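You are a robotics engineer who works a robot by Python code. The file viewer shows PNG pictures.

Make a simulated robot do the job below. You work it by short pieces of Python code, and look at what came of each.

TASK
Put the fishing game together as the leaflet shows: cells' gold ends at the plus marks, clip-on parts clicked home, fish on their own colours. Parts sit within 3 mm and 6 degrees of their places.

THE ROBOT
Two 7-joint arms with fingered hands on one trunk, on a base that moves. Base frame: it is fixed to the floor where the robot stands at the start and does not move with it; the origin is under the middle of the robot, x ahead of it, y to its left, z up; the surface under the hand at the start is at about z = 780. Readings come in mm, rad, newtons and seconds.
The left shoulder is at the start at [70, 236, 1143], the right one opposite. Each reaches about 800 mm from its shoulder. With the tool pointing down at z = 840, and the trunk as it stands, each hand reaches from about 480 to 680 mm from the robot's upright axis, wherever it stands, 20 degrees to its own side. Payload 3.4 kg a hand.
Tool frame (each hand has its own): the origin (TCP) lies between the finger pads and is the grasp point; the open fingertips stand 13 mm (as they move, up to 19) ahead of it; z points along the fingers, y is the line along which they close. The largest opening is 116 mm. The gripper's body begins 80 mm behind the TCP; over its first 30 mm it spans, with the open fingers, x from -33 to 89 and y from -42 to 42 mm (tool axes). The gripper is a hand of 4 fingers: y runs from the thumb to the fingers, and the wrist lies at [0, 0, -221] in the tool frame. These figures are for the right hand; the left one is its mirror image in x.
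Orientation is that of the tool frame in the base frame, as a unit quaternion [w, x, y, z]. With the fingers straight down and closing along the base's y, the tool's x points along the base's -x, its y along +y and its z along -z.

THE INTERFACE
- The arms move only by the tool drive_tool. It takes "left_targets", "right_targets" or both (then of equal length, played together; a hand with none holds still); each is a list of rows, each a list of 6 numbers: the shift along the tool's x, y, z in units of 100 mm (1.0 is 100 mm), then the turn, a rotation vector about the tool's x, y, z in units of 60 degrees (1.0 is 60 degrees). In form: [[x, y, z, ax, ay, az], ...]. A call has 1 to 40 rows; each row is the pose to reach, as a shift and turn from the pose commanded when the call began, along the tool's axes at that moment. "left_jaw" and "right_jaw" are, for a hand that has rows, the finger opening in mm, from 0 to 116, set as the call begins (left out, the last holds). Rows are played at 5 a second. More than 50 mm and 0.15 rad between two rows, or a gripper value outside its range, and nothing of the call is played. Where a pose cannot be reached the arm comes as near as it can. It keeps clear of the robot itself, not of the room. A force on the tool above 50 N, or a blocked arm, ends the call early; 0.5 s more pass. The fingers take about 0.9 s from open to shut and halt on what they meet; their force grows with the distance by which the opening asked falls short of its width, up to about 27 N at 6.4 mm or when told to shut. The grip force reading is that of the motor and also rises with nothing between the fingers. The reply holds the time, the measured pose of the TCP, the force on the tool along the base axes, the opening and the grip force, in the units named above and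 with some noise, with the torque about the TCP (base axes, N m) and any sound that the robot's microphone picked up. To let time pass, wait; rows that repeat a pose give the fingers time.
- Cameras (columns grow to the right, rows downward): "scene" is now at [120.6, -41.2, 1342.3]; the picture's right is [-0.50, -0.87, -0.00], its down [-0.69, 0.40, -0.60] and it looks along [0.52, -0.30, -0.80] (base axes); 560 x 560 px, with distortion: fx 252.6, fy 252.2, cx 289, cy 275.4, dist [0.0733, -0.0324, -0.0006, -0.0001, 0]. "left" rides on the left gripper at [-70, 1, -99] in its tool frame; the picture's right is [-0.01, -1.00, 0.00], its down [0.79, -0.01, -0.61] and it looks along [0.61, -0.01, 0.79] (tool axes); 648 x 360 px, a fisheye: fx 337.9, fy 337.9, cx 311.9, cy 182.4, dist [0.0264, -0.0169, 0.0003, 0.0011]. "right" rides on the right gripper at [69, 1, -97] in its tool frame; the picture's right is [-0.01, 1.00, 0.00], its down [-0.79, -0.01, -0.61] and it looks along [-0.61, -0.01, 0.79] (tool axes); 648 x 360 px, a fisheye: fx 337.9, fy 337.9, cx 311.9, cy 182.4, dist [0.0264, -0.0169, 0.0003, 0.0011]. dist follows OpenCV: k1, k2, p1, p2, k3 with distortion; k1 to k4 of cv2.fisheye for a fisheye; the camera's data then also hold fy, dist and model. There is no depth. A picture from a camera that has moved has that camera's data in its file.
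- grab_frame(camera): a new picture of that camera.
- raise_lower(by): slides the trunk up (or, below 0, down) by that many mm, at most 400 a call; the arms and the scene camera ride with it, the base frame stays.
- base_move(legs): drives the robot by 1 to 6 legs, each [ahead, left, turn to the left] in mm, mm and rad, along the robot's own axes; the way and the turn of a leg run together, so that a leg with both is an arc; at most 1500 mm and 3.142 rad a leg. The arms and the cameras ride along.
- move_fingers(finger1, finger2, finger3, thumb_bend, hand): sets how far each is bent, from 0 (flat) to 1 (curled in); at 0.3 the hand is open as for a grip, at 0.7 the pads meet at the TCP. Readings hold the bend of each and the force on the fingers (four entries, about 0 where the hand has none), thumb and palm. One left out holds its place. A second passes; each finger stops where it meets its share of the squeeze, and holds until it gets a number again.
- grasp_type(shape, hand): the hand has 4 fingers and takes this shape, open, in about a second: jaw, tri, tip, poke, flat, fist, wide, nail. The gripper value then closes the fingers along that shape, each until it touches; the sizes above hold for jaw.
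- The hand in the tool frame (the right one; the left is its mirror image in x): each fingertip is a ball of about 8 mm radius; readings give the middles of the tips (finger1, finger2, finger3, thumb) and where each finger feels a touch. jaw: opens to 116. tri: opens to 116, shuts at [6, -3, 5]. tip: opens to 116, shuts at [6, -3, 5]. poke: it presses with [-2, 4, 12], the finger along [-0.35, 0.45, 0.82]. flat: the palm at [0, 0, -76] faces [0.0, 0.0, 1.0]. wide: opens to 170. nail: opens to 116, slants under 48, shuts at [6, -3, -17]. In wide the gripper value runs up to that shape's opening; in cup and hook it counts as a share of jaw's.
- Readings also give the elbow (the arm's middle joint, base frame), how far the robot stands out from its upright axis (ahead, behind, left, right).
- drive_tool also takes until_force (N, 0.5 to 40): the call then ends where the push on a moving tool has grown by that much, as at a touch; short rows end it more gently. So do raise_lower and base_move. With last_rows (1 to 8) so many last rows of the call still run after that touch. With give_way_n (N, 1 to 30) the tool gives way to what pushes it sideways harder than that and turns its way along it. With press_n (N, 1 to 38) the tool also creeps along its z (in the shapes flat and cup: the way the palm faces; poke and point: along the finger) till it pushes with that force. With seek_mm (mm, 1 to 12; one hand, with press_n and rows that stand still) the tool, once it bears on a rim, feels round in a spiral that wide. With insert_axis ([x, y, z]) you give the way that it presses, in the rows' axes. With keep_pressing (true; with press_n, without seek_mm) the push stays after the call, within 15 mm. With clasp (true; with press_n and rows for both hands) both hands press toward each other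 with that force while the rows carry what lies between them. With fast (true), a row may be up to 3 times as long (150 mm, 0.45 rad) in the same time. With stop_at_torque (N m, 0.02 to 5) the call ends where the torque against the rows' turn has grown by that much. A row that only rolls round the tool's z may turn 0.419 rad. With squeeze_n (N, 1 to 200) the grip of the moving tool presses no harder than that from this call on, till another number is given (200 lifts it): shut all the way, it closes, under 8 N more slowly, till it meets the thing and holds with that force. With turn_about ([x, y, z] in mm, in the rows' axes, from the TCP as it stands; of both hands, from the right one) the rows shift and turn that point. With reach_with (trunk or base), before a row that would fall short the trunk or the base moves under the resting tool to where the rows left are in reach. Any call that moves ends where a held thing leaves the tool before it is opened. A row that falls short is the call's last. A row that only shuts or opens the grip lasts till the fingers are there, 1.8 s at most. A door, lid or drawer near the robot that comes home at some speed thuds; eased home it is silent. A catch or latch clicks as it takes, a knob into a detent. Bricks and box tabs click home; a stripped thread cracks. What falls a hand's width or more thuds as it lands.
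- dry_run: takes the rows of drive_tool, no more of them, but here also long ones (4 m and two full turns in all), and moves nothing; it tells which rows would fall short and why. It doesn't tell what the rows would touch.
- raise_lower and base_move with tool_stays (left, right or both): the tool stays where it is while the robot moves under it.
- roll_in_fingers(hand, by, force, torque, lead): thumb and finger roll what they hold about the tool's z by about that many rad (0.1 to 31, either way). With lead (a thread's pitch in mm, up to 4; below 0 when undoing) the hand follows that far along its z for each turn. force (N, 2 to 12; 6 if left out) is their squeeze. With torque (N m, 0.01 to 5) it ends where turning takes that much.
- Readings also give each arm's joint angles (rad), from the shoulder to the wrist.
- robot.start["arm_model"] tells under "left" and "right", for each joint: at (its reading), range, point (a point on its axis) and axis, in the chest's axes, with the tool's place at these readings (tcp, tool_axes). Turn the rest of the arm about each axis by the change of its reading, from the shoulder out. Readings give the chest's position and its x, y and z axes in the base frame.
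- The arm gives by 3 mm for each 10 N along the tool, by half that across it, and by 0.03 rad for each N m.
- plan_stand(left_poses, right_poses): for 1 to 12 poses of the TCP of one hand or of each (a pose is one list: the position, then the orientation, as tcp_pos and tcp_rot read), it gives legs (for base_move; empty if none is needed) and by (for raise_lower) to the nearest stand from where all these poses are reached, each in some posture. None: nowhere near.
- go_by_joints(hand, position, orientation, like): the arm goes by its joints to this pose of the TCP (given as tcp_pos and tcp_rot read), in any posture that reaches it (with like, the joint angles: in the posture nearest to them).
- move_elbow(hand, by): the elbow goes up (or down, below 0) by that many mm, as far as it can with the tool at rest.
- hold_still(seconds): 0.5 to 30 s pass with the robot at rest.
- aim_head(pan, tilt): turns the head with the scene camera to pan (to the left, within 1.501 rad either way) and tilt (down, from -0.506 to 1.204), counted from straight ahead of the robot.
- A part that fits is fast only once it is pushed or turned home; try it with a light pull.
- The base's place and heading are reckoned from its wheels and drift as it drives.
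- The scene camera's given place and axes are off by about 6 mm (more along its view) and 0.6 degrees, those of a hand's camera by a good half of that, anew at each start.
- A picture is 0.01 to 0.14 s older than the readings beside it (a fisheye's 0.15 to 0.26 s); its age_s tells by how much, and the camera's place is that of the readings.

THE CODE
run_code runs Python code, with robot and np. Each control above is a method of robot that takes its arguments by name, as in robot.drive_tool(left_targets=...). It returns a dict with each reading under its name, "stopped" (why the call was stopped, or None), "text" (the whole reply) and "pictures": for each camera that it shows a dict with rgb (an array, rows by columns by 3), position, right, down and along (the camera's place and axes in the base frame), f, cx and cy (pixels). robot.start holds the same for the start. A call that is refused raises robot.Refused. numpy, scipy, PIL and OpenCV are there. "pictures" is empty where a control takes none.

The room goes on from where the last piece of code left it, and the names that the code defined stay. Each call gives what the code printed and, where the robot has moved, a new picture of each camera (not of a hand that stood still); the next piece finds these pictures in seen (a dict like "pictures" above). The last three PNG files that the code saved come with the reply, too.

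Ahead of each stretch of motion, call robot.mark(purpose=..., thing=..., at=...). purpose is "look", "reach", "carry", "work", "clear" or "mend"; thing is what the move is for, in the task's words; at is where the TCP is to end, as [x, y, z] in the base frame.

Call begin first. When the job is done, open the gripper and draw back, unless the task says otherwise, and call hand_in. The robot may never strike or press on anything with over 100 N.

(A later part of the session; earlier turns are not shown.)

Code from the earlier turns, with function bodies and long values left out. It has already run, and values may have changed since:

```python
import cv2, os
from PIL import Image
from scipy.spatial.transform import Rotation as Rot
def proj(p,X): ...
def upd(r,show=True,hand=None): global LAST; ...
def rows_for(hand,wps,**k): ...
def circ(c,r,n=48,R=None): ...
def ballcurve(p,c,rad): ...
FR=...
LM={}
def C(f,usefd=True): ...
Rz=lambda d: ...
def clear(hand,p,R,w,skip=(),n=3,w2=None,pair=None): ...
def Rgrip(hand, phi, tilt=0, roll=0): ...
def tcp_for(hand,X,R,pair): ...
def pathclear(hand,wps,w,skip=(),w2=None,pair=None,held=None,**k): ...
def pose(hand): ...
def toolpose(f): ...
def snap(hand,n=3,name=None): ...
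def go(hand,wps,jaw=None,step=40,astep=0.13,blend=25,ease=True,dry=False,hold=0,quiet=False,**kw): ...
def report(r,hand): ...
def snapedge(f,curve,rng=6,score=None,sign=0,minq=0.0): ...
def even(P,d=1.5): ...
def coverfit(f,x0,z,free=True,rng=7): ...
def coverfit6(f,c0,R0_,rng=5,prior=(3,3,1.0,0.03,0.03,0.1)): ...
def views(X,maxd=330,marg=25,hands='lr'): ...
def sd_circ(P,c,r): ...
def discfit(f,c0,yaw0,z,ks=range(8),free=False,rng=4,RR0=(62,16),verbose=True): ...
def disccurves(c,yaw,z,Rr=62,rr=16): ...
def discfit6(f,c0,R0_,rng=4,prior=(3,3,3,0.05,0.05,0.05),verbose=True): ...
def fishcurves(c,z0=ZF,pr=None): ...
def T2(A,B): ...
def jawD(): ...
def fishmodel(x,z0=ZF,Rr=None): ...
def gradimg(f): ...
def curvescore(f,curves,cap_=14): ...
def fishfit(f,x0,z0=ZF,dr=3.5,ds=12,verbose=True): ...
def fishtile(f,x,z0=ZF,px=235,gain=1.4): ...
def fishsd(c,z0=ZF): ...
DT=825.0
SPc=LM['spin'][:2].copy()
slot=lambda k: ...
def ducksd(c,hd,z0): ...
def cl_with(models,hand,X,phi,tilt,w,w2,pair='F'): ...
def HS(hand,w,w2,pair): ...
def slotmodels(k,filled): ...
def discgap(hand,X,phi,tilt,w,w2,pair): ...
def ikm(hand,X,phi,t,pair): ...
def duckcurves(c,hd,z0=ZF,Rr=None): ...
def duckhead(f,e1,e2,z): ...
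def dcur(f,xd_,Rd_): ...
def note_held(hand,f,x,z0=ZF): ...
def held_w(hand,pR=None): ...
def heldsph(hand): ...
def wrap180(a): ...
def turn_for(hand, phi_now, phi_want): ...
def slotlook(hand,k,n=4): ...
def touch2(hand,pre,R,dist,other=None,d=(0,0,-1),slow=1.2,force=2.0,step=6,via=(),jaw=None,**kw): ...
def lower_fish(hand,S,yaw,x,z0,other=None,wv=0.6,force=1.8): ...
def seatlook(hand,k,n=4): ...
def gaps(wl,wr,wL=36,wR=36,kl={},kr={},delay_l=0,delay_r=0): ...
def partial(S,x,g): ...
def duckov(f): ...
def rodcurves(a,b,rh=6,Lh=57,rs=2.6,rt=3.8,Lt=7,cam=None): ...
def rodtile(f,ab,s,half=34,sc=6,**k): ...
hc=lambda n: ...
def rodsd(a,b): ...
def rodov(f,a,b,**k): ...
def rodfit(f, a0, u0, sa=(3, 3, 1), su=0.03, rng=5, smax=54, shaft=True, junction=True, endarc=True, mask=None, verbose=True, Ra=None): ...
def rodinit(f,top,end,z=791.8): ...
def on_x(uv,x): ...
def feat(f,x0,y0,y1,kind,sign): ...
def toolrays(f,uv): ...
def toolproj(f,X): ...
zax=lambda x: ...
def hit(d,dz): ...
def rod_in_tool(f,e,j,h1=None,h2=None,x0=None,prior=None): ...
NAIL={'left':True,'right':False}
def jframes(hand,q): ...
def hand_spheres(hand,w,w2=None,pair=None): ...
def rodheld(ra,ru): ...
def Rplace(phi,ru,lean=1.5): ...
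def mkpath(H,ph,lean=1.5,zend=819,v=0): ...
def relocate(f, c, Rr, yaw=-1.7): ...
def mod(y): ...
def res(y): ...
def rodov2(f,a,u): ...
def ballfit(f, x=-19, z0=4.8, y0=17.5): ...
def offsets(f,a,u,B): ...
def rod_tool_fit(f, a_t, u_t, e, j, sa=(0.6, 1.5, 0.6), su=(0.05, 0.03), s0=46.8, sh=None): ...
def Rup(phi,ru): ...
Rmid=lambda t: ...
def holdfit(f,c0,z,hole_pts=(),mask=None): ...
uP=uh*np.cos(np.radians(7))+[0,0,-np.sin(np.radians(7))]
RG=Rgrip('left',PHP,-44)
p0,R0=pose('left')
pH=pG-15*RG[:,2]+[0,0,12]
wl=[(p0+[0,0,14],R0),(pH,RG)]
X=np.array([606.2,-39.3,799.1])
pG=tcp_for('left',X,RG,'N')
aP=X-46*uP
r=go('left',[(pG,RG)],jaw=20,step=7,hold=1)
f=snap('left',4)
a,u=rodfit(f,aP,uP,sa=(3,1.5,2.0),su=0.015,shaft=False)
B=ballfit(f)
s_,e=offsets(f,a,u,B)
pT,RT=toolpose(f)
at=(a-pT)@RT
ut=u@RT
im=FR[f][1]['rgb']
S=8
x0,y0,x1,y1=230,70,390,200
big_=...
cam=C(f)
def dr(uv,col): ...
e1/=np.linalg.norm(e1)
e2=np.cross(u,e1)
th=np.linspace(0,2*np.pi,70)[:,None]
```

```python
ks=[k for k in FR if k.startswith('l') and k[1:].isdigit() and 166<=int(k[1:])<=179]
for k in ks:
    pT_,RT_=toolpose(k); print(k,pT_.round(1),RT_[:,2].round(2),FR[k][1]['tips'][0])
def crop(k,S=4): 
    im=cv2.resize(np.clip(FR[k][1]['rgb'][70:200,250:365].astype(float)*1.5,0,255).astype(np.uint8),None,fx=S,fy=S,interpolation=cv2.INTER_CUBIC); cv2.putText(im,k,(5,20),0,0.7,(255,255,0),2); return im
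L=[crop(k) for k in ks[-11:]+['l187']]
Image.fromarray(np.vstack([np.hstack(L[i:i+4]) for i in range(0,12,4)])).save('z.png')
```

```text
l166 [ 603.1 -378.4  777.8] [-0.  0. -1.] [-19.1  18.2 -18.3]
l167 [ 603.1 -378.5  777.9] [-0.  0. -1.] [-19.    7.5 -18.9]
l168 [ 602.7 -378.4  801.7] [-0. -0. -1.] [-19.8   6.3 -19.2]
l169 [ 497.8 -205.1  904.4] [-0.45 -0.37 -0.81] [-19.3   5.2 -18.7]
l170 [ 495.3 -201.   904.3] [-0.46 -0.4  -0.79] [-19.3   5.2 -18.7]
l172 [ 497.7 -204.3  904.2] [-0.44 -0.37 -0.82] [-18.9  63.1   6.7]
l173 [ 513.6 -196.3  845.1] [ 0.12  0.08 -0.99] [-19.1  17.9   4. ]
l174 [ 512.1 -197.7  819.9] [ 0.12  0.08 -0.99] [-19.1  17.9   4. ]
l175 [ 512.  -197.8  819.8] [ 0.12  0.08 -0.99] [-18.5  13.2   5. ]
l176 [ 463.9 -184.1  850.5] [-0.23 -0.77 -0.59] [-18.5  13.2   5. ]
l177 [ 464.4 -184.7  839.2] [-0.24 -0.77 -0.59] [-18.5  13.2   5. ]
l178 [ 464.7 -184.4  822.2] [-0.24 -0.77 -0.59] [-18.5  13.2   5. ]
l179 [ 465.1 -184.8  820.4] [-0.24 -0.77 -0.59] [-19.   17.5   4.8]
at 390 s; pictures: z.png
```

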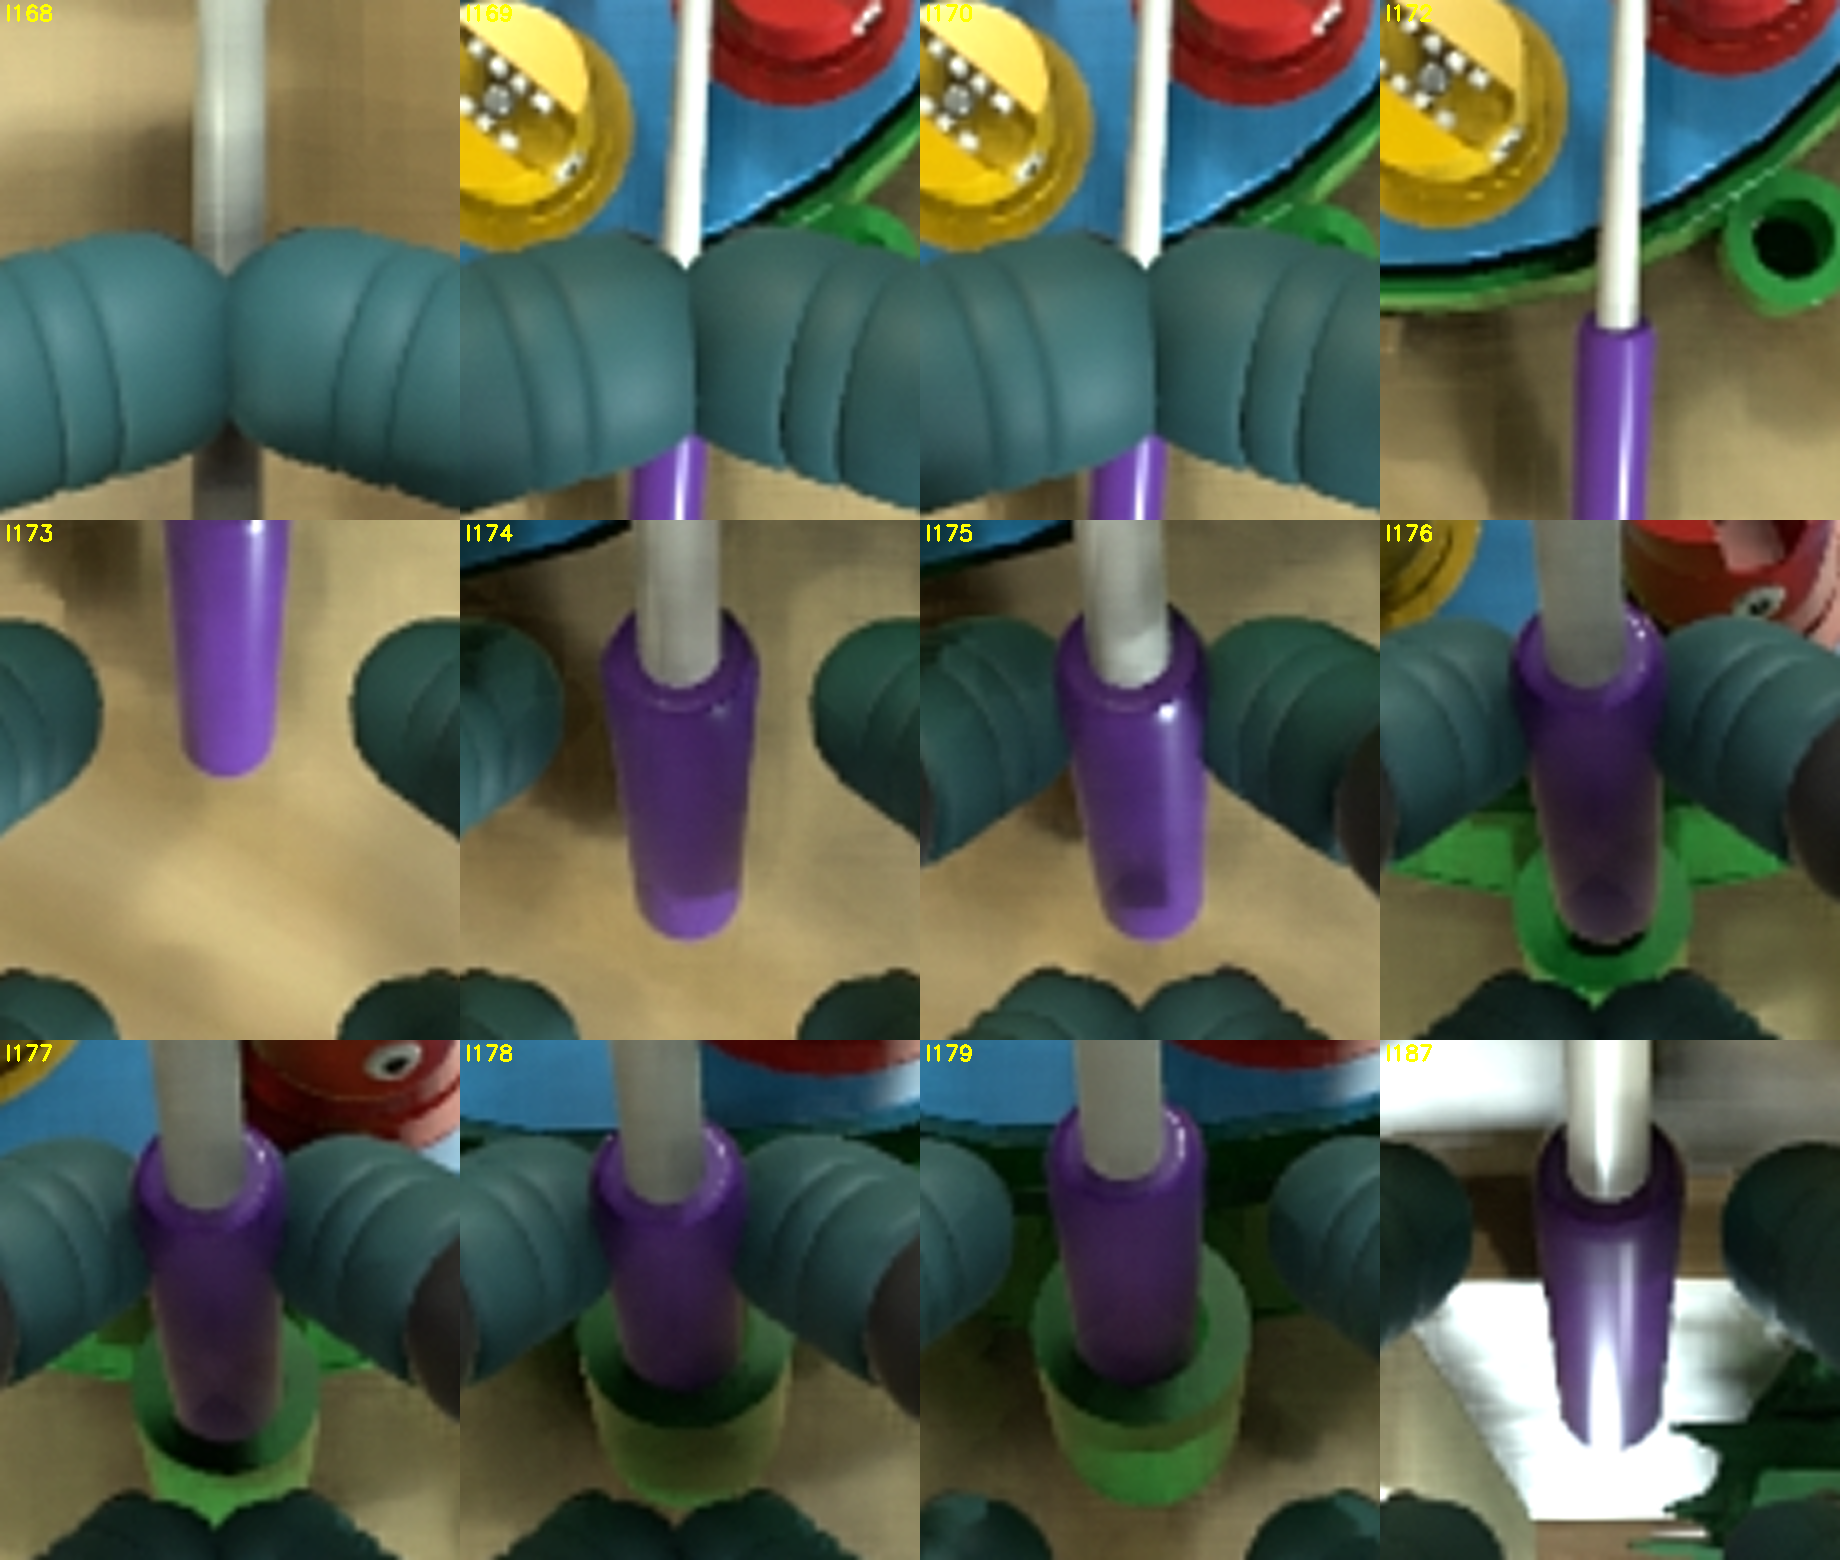

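```python
p0,R0=pose('left'); d=-e*0.88-u*2.3; print(d)
r=go('left',[(p0+d,R0)],step=3,hold=1)
f=snap('left',4); print(f,pose('left')[0])
a,u=rodfit(f,a,u,sa=(3,2,2.0),su=0.015,shaft=False); B=ballfit(f); s_,e=offsets(f,a,u,B); print(e)
pT,RT=toolpose(f); at=(a-pT)@RT; ut=u@RT; print('tool',at,ut,'crossing',at+ut*(-19-at[0])/ut[0])
Image.fromarray(np.hstack([crop('l174',6),crop(f,6)])).save('z.png')
```

```text
[-0.41  2.56 -1.81]
t 391.0 left [606.7 -27.5 813. ] F [-0.1, -0.8, -0.1] w 20.1 gf 0.1 ff [0.0, 0.0, 0.1, 0.0, 0.0, 0.0]
  rows 4 err [ 0.31 -0.5  -0.93] [0.12 0.04 0.06] q [1.428, 0.396, -1.941, 1.295, 1.079, -1.744, 0.937]
l188 [606.35 -27.6  813.87]
l188 end [608.8    9.02 803.06] dir [-0.0618, -0.991, -0.1187] shift [-0.49  1.07 -0.68] turn [ 0.01 -0.07]
    side5.8 n40 -0.07 | side5.8 n40 -0.11 | end(0.4, 5.5) n8 0.09 | end(55.7, 2.9) n14 -0.00
tips at s=48.1, lateral -0.02, toward the palm side 0.78 balls [[-19.0, 18.7, 3.6], [-19.0, -18.4, 3.4]]
[-0.03 -0.09  0.77]
tool [18.82  0.15 33.31] [-0.8   0.   -0.61] crossing [-19.     0.16   4.5 ]
at 391 s; pictures: scene, z.png
```

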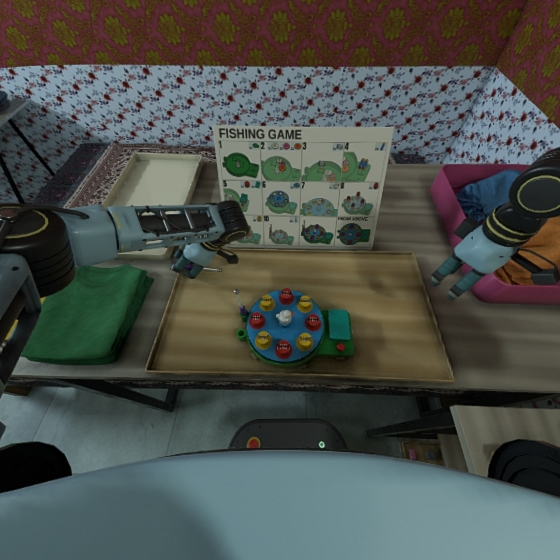

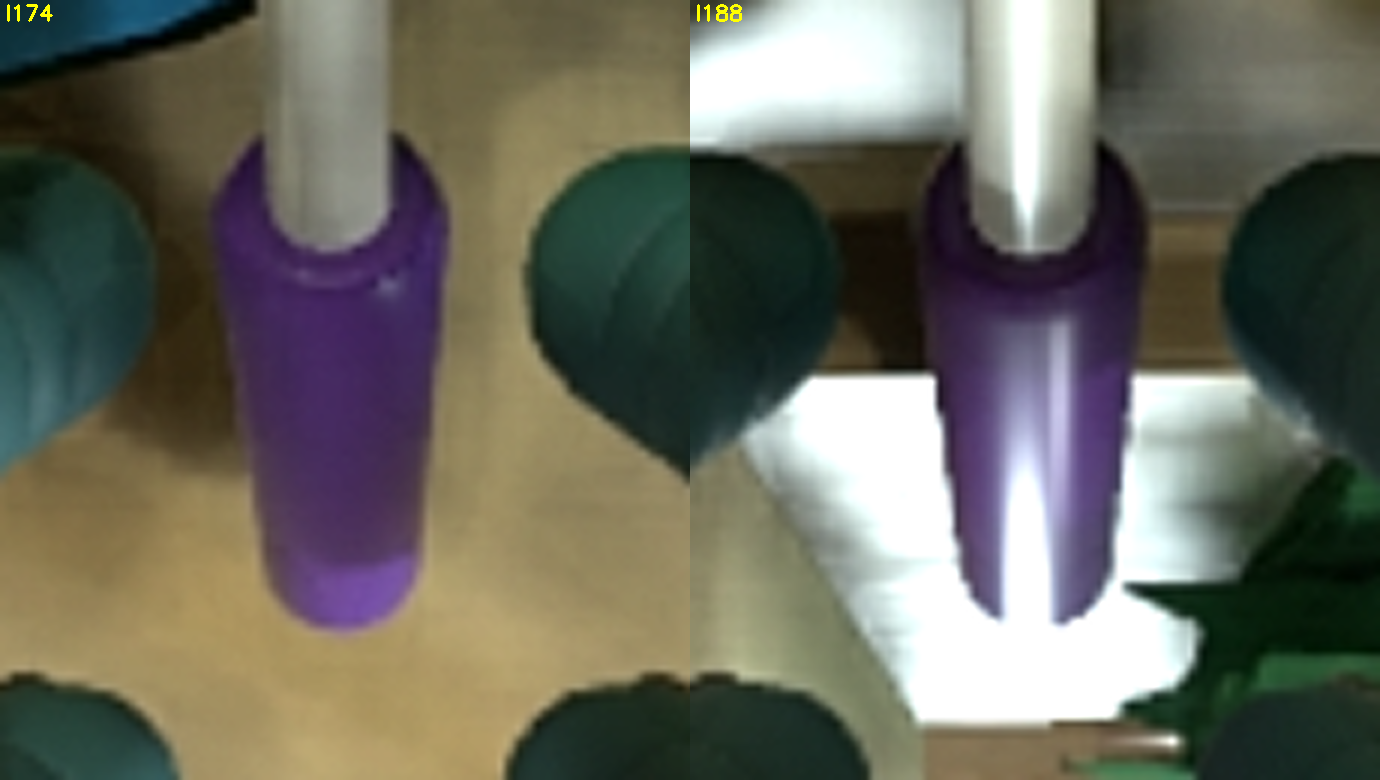

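```python
pT_,RT_=toolpose('l174'); a_,u_=rodfit('l174',pT_+RT_@at,RT_@ut,sa=(3,3,3),su=0.03,shaft=False); offsets('l174',a_,u_,ballfit('l174'))
ra=at.copy(); ru=ut.copy()
def endpose(E,R): return np.array(E,float)-R@ra
HN=np.array([414.0,-197.1,813.2]); print(LM['HN'],LM['HF'])
RP=Rup(95,ru); pP=endpose([HN[0],HN[1]+0.5,819],RP); print(pP)
p0,R0=pose('left')
def gp(X,phi,tilt): R=Rgrip('left',phi,tilt); return (tcp_for('left',X,R,'N'),R)
wl=[(p0+[0,0,26],R0),gp((545,-58,868),88,-8),gp((428,-120,882),93,40),(pP+[0,22,9],RP),(pP,RP)]
print(pathclear('left',wl,10,skip=('rodA','floor','wallL'),w2=0,pair='N',held=rodheld(ra,ru),step=30,blend=22))
print(pathclear('left',wl,10,skip=('rodA',),w2=0,pair='N',held=rodheld(ra,ru),step=30,blend=22))
rows=rows_for('left',wl,step=30,astep=0.11,blend=22,ease=True); print(len(rows)); print(robot.dry_run(left_targets=rows)['text'][:300])
for ph in (88,92,95,100,105):
    R=Rup(ph,ru); print(ph,clear('left',endpose([HN[0],HN[1],788.4],R),R,20,skip=('rodA',),n=5),clear('left',endpose([HN[0],HN[1],819],R),R,10,skip=('rodA',),n=1))
```

```text
l174 end [ 530.49 -185.92  791.38] dir [-0.723, -0.492, 0.485] shift [-1.   -1.38  1.68] turn [-0.39 -0.14]
    side5.8 n40 -0.02 | side5.8 n40 0.05 | end(0.4, 5.5) n14 0.03 | end(55.7, 2.9) n14 -0.04
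tips at s=45.6, lateral -0.76, toward the palm side -0.39 balls [[-19.0, 18.3, 4.0], [-19.0, -18.3, 4.2]]
[ 414.01 -197.07  813.03] [ 461.8  -198.9   812.88]
[ 412.53 -181.58  854.16]
[(3.0, 'HN', 'held', [413.0, -182.0, 854.0]), (7.1, 'rim', 'held', [413.0, -182.0, 854.0]), (9.3, 'disc', 'held', [413.0, -182.0, 854.0]), (17.7, 'rodF', 'midN', [413.0, -182.0, 854.0])]
[(3.0, 'HN', 'held', [413.0, -182.0, 854.0]), (3.2, 'wallL', 'held', [606.0, -28.0, 821.0]), (5.3, 'floor', 'held', [606.0, -28.0, 821.0]), (7.1, 'rim', 'held', [413.0, -182.0, 854.0])]
19
every row is in reach
left fingertips at the last pose, as now bent (base frame): [[431.0, -194.0, 867.0], [429.0, -171.0, 837.0], [393.0, -175.0, 837.0], [395.0, -197.0, 866.0]]
88 [(7.8, 'disc', 'tipN'), (8.7, 'rodF', 'midN'), (10.2, 'HN', 'tipF'), (11.9, 'floor', 'tipF'), (12.0, 'rim', 'tipN')] [(13.3, 'rodF', 'midN')]
92 [(8.8, 'disc', 'tipN'), (10.2, 'HN', 'tipF'), (10.8, 'rodF', 'midN'), (11.9, 'floor', 'tipF'), (12.5, 'rim', 'tipN')] [(15.7, 'rodF', 'midN')]
95 [(9.5, 'disc', 'tipN'), (10.2, 'HN', 'tipF'), (11.9, 'floor', 'tipF'), (12.0, 'rodF', 'midN'), (13.0, 'rim', 'tipN')] [(17.4, 'rodF', 'midN')]
100 [(10.2, 'HN', 'tipF'), (10.8, 'disc', 'tipN'), (11.9, 'floor', 'tipF'), (13.8, 'rim', 'tipN'), (14.2, 'rodF', 'midN')] [(18.9, 'HN', 'tipF')]
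105 [(10.3, 'HN', 'tipF'), (10.4, 'disc', 'tipN'), (11.9, 'floor', 'tipF'), (13.5, 'rim', 'tipN'), (16.4, 'rodF', 'tipN')] [(18.9, 'HN', 'tipF')]
at 391 s; pictures: scene
```

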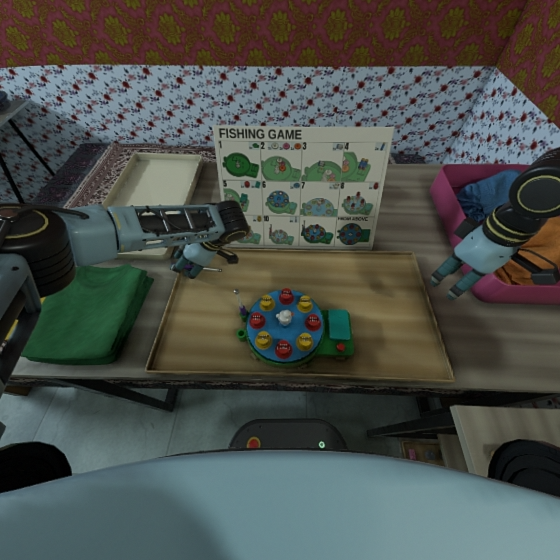

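```python
r=robot.drive_tool(left_targets=[[0,0,0,0,0,0]],left_jaw=0,squeeze_n=3.5); upd(r,show=False); report(r,'left'); print(r['left_fingertips'])
f=snap('left',4); print(f,pose('left')[0])
Image.fromarray(np.hstack([crop('l175',6),crop('l188',6),crop(f,6)])[:, :2000]).save('z.png')
a,u=rodfit(f,a,u,sa=(3,2,2.0),su=0.015,shaft=False)
pT,RT=toolpose(f); at=(a-pT)@RT; ut=u@RT; print('tool',at,ut,'crossing',at+ut*(-19-at[0])/ut[0])
```

```text
t 392.3 left [606.6 -27.4 812.8] F [-0.1, -0.3, -0.1] w 4.2 gf 3.6 ff [3.7, 0.0, 0.0, 0.0, 3.8, 0.0]
  >> left_mean force: [0.09, 0.04, 0.23]
  >> left_touch: [[-19.0, 5.9, 4.4], -, -, [-19.0, -5.2, 5.9]]
  >> right_mean force: [-0.15, 0.04, -0.06]
[[-18.7, 12.0, 4.4], [18.8, 6.4, 4.4], [18.6, -7.0, 4.0], [-18.8, -10.5, 4.6]]
l189 [606.27 -27.88 813.82]
l189 end [608.82   9.73 803.55] dir [-0.0573, -0.9905, -0.125] shift [0.24 0.73 0.19] turn [-0.25 -0.37]
    side5.8 n40 -0.06 | side5.8 n40 -0.08 | end(0.4, 5.5) n8 0.08 | end(55.7, 2.9) n14 -0.02
tool [19.92  0.21 33.62] [-0.8  0.  -0.6] crossing [-19.     0.41   4.36]
at 392 s; pictures: scene, left, z.png
```

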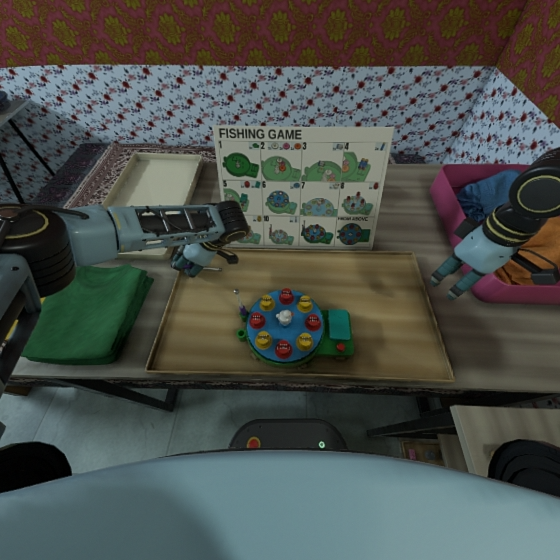

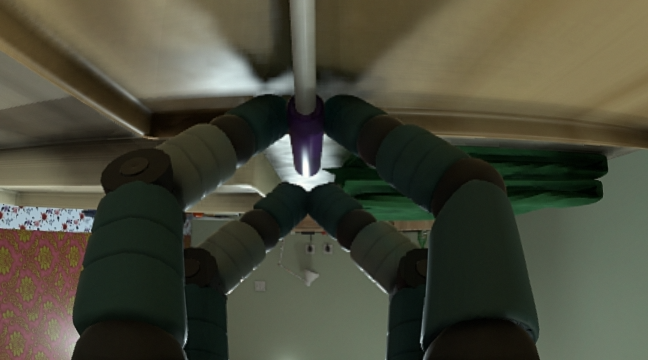

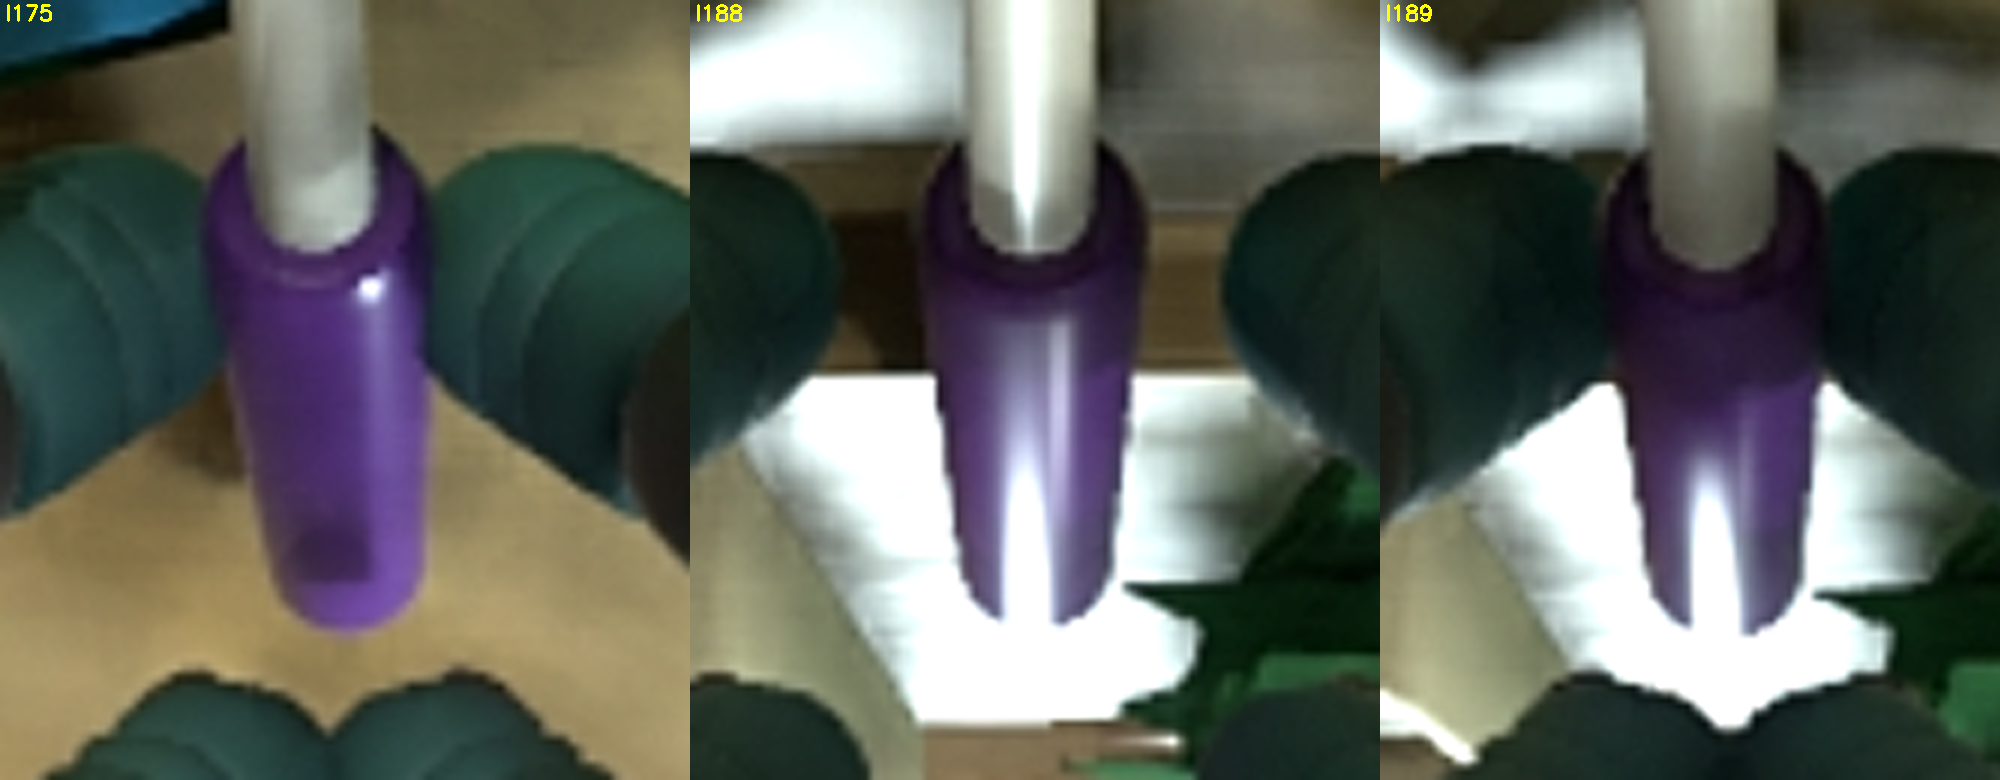

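```python
ra,ru=rod_tool_fit(f,at,ut,np.array([306.6,175.7]),np.array([304.9,114.7]),s0=48.0)
RP=Rup(99,ru); pP=endpose([HN[0],HN[1]+0.5,820],RP); print(pP)
p0,R0=pose('left')
wl=[(p0+[0,0,26],R0),gp((545,-58,868),88,-8),gp((424,-120,882),95,40),(pP+[-3,22,9],RP),(pP,RP)]
print(pathclear('left',wl,10,skip=('rodA','floor','wallL'),w2=0,pair='N',held=rodheld(ra,ru),step=30,blend=22))
robot.mark(purpose='carry',thing='second rod',at=[round(float(v)) for v in endpose([HN[0],HN[1],789],RP)])
r=go('left',wl,step=30,astep=0.11,blend=22,dry=True,hold=1)
f=snap('left',4); print(f,pose('left')[0])
Image.fromarray(FR[f][1]['rgb']).resize((1296,720),Image.BICUBIC).save('l.png')
im=cv2.resize(FR[f][1]['rgb'][70:220,240:375],None,fx=8,fy=8,interpolation=cv2.INTER_CUBIC); Image.fromarray(np.clip(im*1.4,0,255).astype(np.uint8)).save('z.png')
```

```text
l189 in tool: end [19.95  0.58 33.51] dir [-0.8014, 0.0011, -0.5981] change [ 0.04  0.22 -0.07] [-0.17 -0.2 ] res [ 0. -0.  0.  0.]
[ 411.05 -181.95  856.03]
[(4.0, 'HN', 'held', [411.0, -182.0, 856.0]), (7.5, 'rim', 'held', [411.0, -182.0, 856.0]), (9.3, 'disc', 'held', [411.0, -182.0, 856.0]), (20.1, 'rodF', 'midN', [411.0, -182.0, 856.0])]
t 396.7 left [ 408.9 -179.6  856.8] F [1.0, 0.9, 0.1] w 4.3 gf 3.1 ff [3.8, 0.0, 0.1, 0.0, 3.9, 0.1]
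  >> left_touch: [[-18.3, 6.2, 5.3], -, -, [-19.2, -4.3, 5.0]]
  rows 20 err [-2.15  2.35  0.77] [0.07 0.33 0.03] q [1.101, 1.447, -1.707, 2.311, 1.986, -0.461, 0.459]
l190 [ 409.32 -180.02  856.59]
at 397 s; pictures: scene, left, l.png, z.png
```

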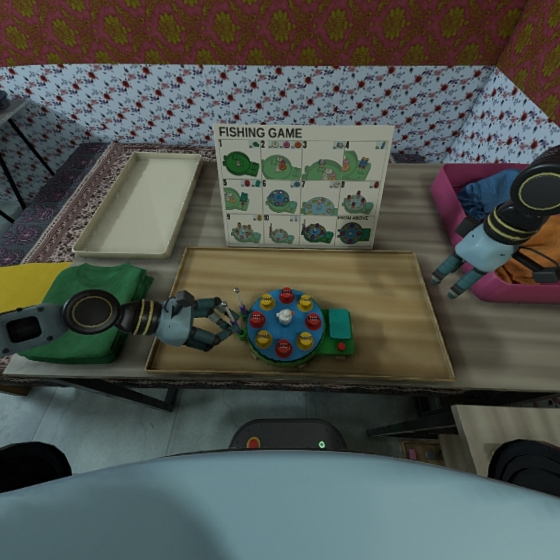

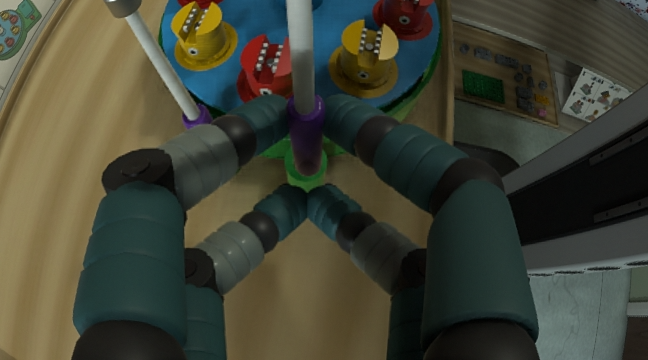

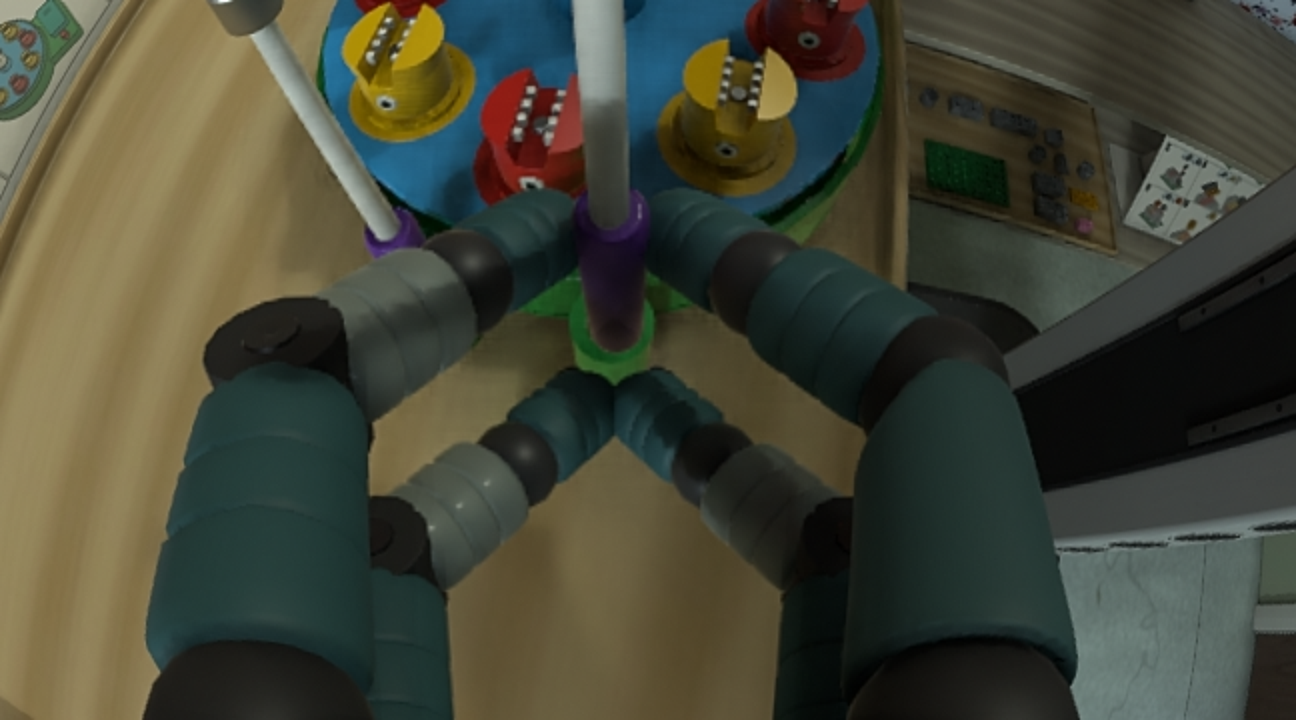

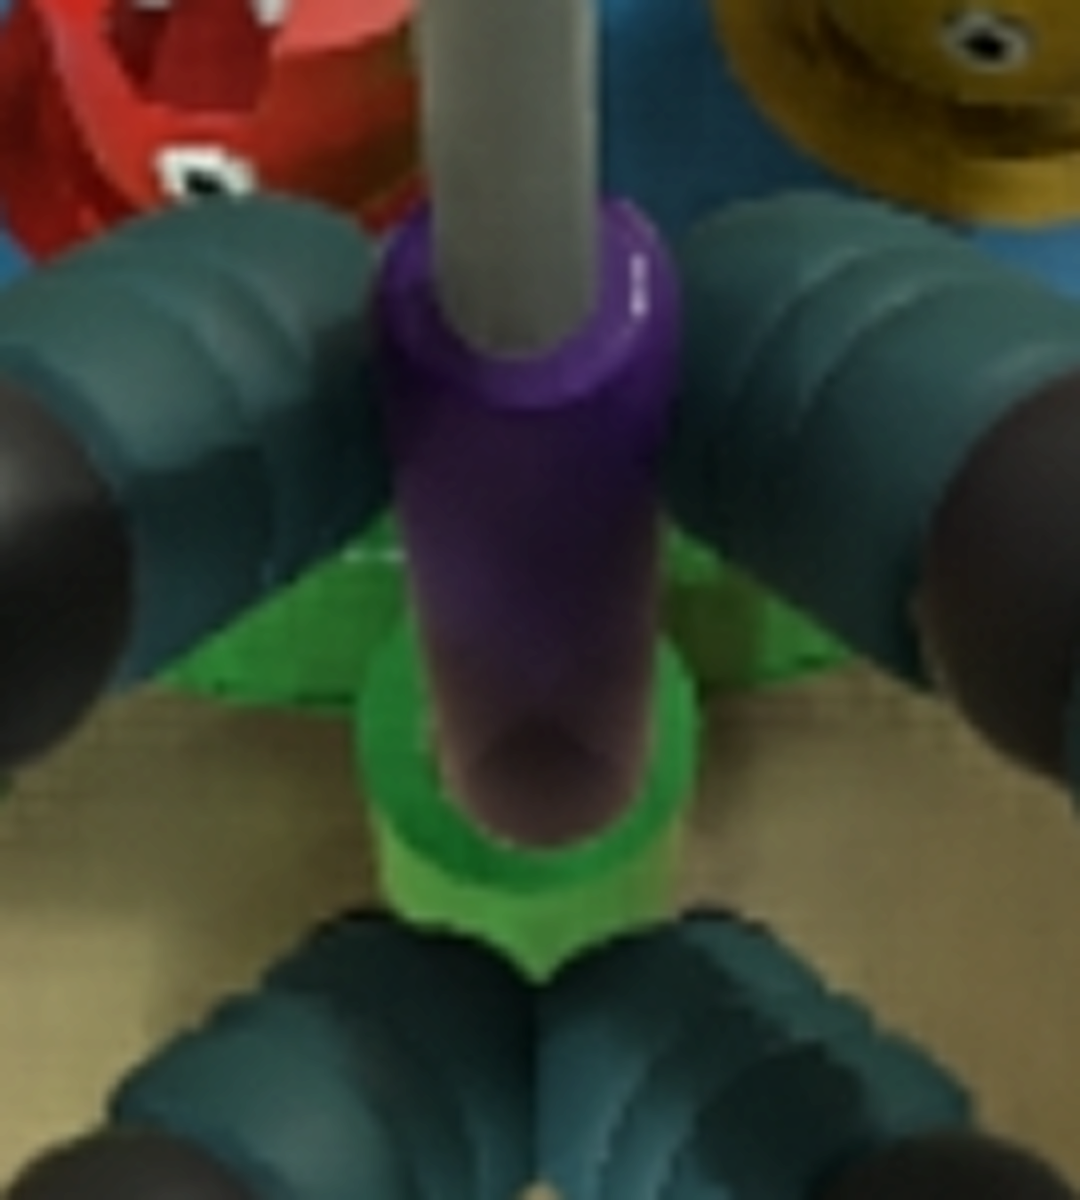

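```python
ra,ru=rod_tool_fit(f,ra,ru,np.array([307.7,175.9]),np.array([304.3,114.3]),s0=48.6)
pT,RT=toolpose(f); print('end',pT+RT@ra,'dir',RT@ru)
c,E,E2=holdfit(f,HN,813.2,mask=lambda E,k:(E[:,1]>150)&((np.abs(E[:,0]-307)>17)|(E[:,1]>177)) if k==0 else np.zeros(len(E),bool))
print(c)
cam=C(f); S=8; x0,y0=240,70
im=np.clip(cv2.resize(FR[f][1]['rgb'][70:220,240:375],None,fx=8,fy=8,interpolation=cv2.INTER_CUBIC)*1.4,0,255).astype(np.uint8)
def dr(uv,col):
    for p_ in uv: cv2.circle(im,(int((p_[0]-x0+.5)*S),int((p_[1]-y0+.5)*S)),2,col,-1)
dr(E,(255,0,0)); dr(proj(cam,circ([*c,813.2],10.4,60)),(255,255,0)); dr(proj(cam,circ([*c,813.2],6.4,40)),(0,255,255))
Image.fromarray(im).save('z.png')
```

```text
l190 in tool: end [19.98  0.21 33.39] dir [-0.8038, 0.0123, -0.5947] change [ 0.04  0.18 -0.08] [ 0.65 -0.24] res [-0. -0.  0.  0.]
end [ 411.73 -194.61  820.6 ] dir [ 0.02 -0.    1.  ]
holder [ 412.53 -195.88   10.63    6.4 ] 49 0
[ 412.53 -195.88]
at 397 s; pictures: z.png
```

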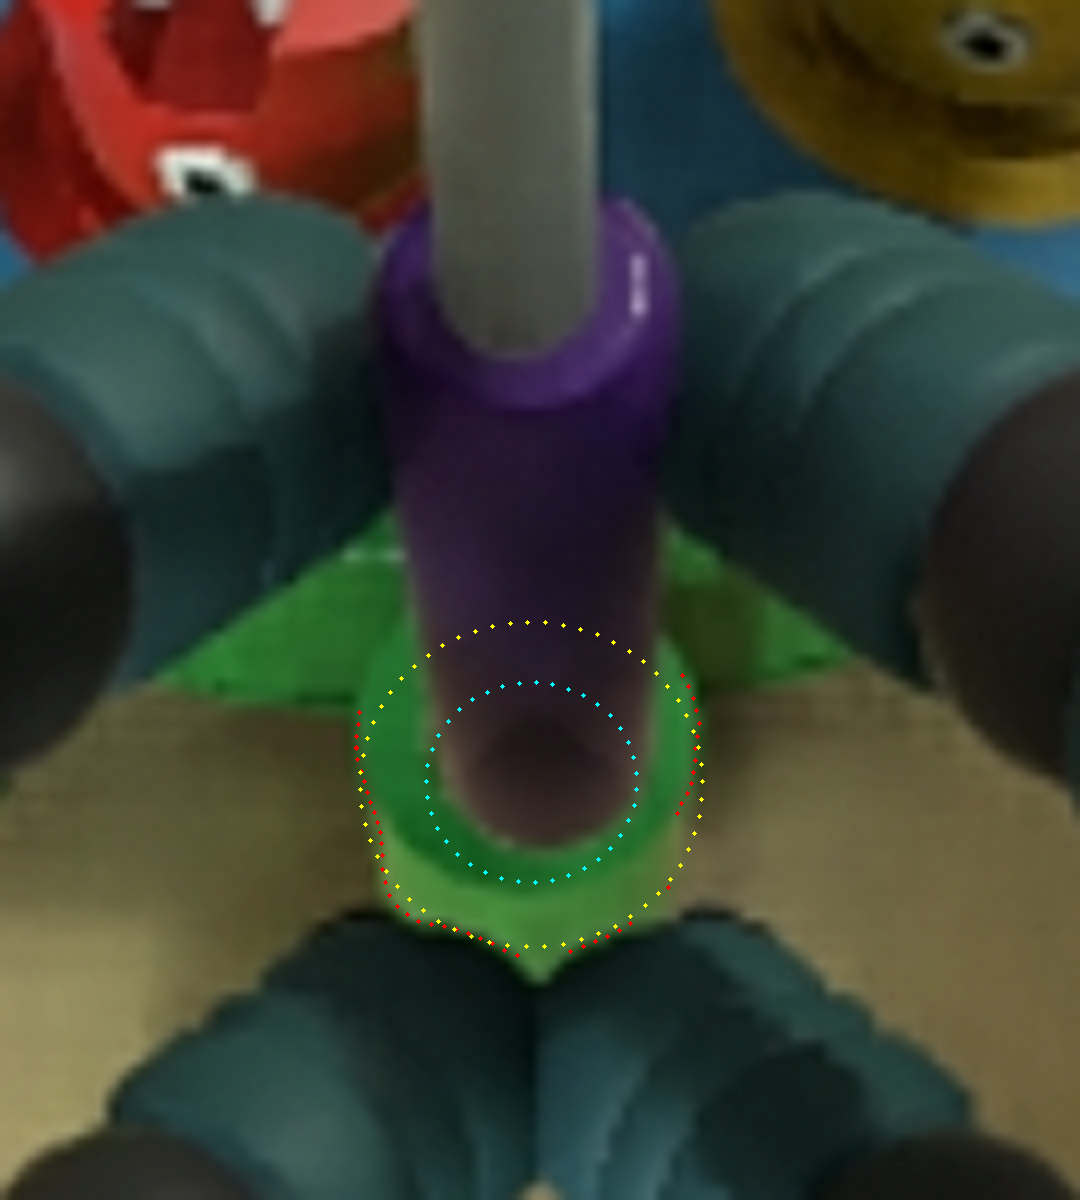

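```python
c0=np.array([SPc[0],SPc[1],DT],float)
res_={}
for k in ('l176','l177','l178','l179','l190'):
    res_[k]=discfit6(k,c0+([-1,-1.5,0] if k=='l190' else [0,0,0]),Rz(-2.0),rng=6)
cd,Rd=res_['l190']; zt=813.1+(cd[2]-DT)
for z in (zt-1,zt,zt+1):
    c,E,E2=holdfit(f,[413.3,-199.3],z,mask=lambda E,k:(E[:,1]>153)&(E[:,1]<184)&((np.abs(E[:,0]-307)>17)|(E[:,1]>177)) if k==0 else np.zeros(len(E),bool))
c,E,E2=holdfit(f,[413.3,-199.3],zt,mask=lambda E,k:(E[:,1]>153)&(E[:,1]<184)&((np.abs(E[:,0]-307)>17)|(E[:,1]>177)) if k==0 else np.zeros(len(E),bool))
print('zt',zt,'predicted from the disc',cd+Rd@Rz(2.0)@(HN-c0))
im=np.clip(cv2.resize(FR[f][1]['rgb'][70:220,240:375],None,fx=8,fy=8,interpolation=cv2.INTER_CUBIC)*1.4,0,255).astype(np.uint8)
dr(E,(255,0,0)); dr(proj(cam,circ([*c,zt],10.4,60)),(255,255,0)); dr(proj(cam,circ([*c,zt],6.4,40)),(0,255,255))
Image.fromarray(im).save('z.png')
```

```text
l176 disc [ 433.09 -295.13  823.67] ypr [-2.76  0.02 -0.  ] mad 0.06 138
l177 disc [ 432.4  -296.32  823.71] ypr [-2.71 -0.11 -0.05] mad 0.05 132
l178 disc [ 432.66 -294.88  824.93] ypr [-2.68 -0.14  0.07] mad 0.05 108
l179 disc [ 433.6  -295.38  824.19] ypr [-2.63 -0.13  0.08] mad 0.04 105
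l190 disc [ 433.53 -297.12  824.3 ] ypr [-2.56 -0.21 -0.2 ] mad 0.05 147
holder [ 413.45 -199.6    10.59    6.4 ] 29 0
holder [ 413.38 -199.25   10.52    6.4 ] 29 0
holder [ 413.31 -198.92   10.46    6.4 ] 29 0
holder [ 413.38 -199.25   10.52    6.4 ] 29 0
zt 812.4020999969492 predicted from the disc [ 414.42 -199.26  812.08]
at 397 s; pictures: z.png
```

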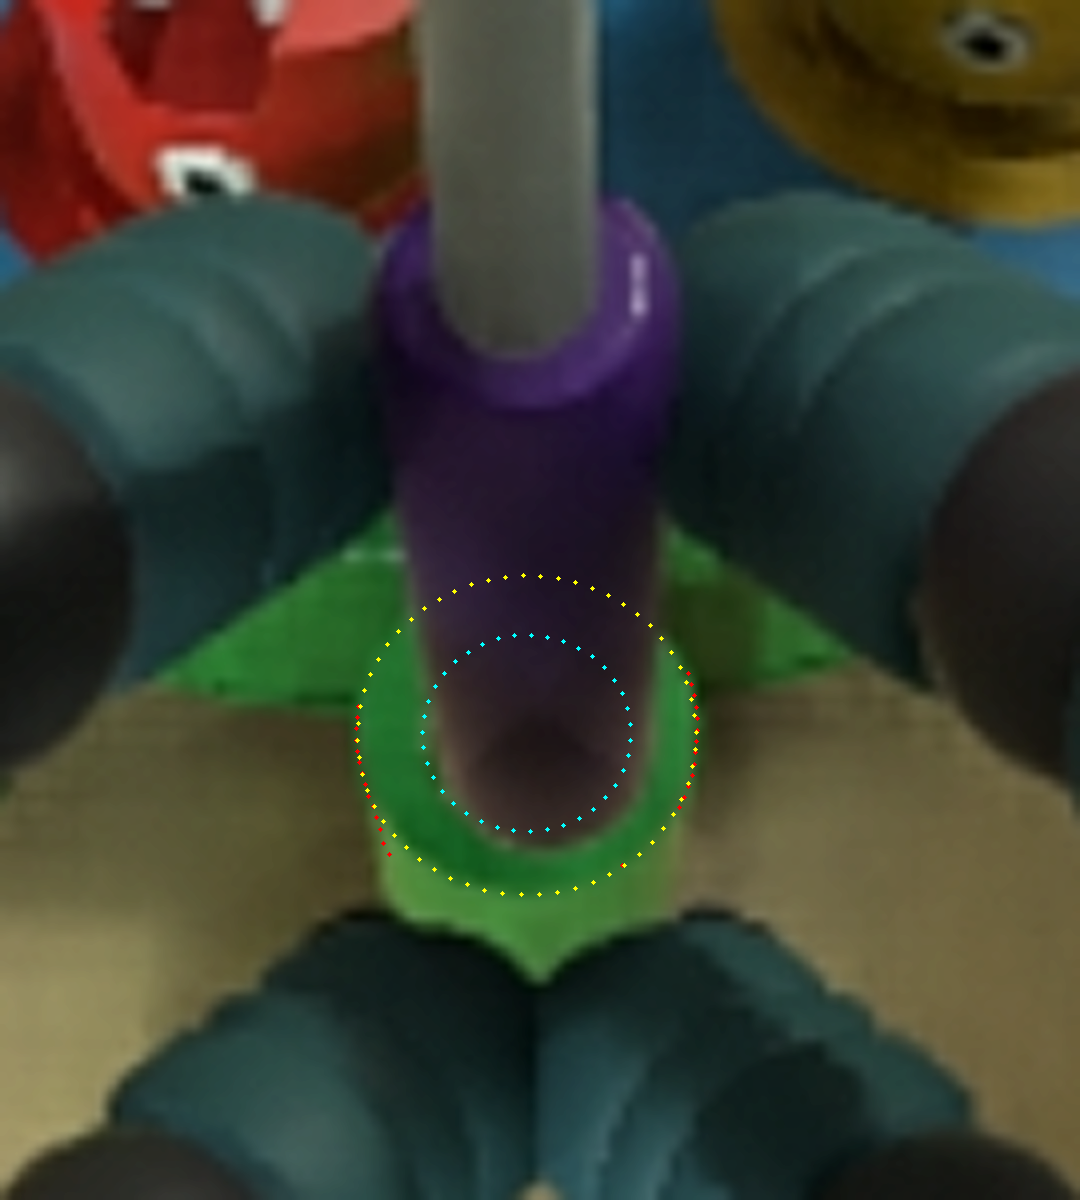

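```python
pT,RT=toolpose(f); v=RT@ru; ax=np.cross(v,[0,0,1.]); RP=Rot.from_rotvec(ax).as_matrix()@RT
HNc=np.array([c[0],c[1],zt]); p1=endpose(HNc+[0,0,2.5],RP); print(p1-pT)
r=go('left',[(p1,RP)],step=3,hold=1)
f=snap('left',4); print(f,pose('left')[0])
cd,Rd=discfit6(f,cd,Rd,rng=5); zt=813.1+(cd[2]-DT); cam=C(f)
print('predicted',cd+Rd@Rz(2.0)@(HN-c0)+[-1.0,0,0])
im=np.clip(cv2.resize(FR[f][1]['rgb'][70:220,240:375],None,fx=8,fy=8,interpolation=cv2.INTER_CUBIC)*1.4,0,255).astype(np.uint8)
pT,RT=toolpose(f); en=pT+RT@ra; print('end',en,RT@ru)
dr(proj(cam,circ([en[0],en[1],zt],10.45,60)),(255,255,0)); dr(proj(cam,circ([en[0],en[1],zt],6.4,40)),(0,255,255)); dr(proj(cam,circ(en+[0,0,.4],5.45,30)),(255,0,255))
Image.fromarray(im).save('z.png')
```

```text
[ 1.06 -4.56 -5.77]
t 397.9 left [ 412.2 -184.2  850. ] F [-0.6, 0.9, -0.8] w 4.3 gf 3.7 ff [3.9, 0.0, 0.0, 0.1, 3.8, 0.0]
  >> left_touch: [[-18.5, 5.4, 5.9], -, -, [-18.6, -5.1, 4.9]]
  rows 5 err [ 1.82  0.38 -0.82] [-0.02  0.19  0.  ] q [1.136, 1.415, -1.773, 2.295, 1.969, -0.417, 0.45]
l191 [ 411.12 -184.67  851.12]
l191 disc [ 433.36 -295.29  824.26] ypr [-2.65 -0.13  0.  ] mad 0.05 143
predicted [ 413.41 -197.35  812.41]
end [ 414.08 -199.32  815.2 ] [ 0. -0.  1.]
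at 398 s; pictures: scene, left, z.png
```

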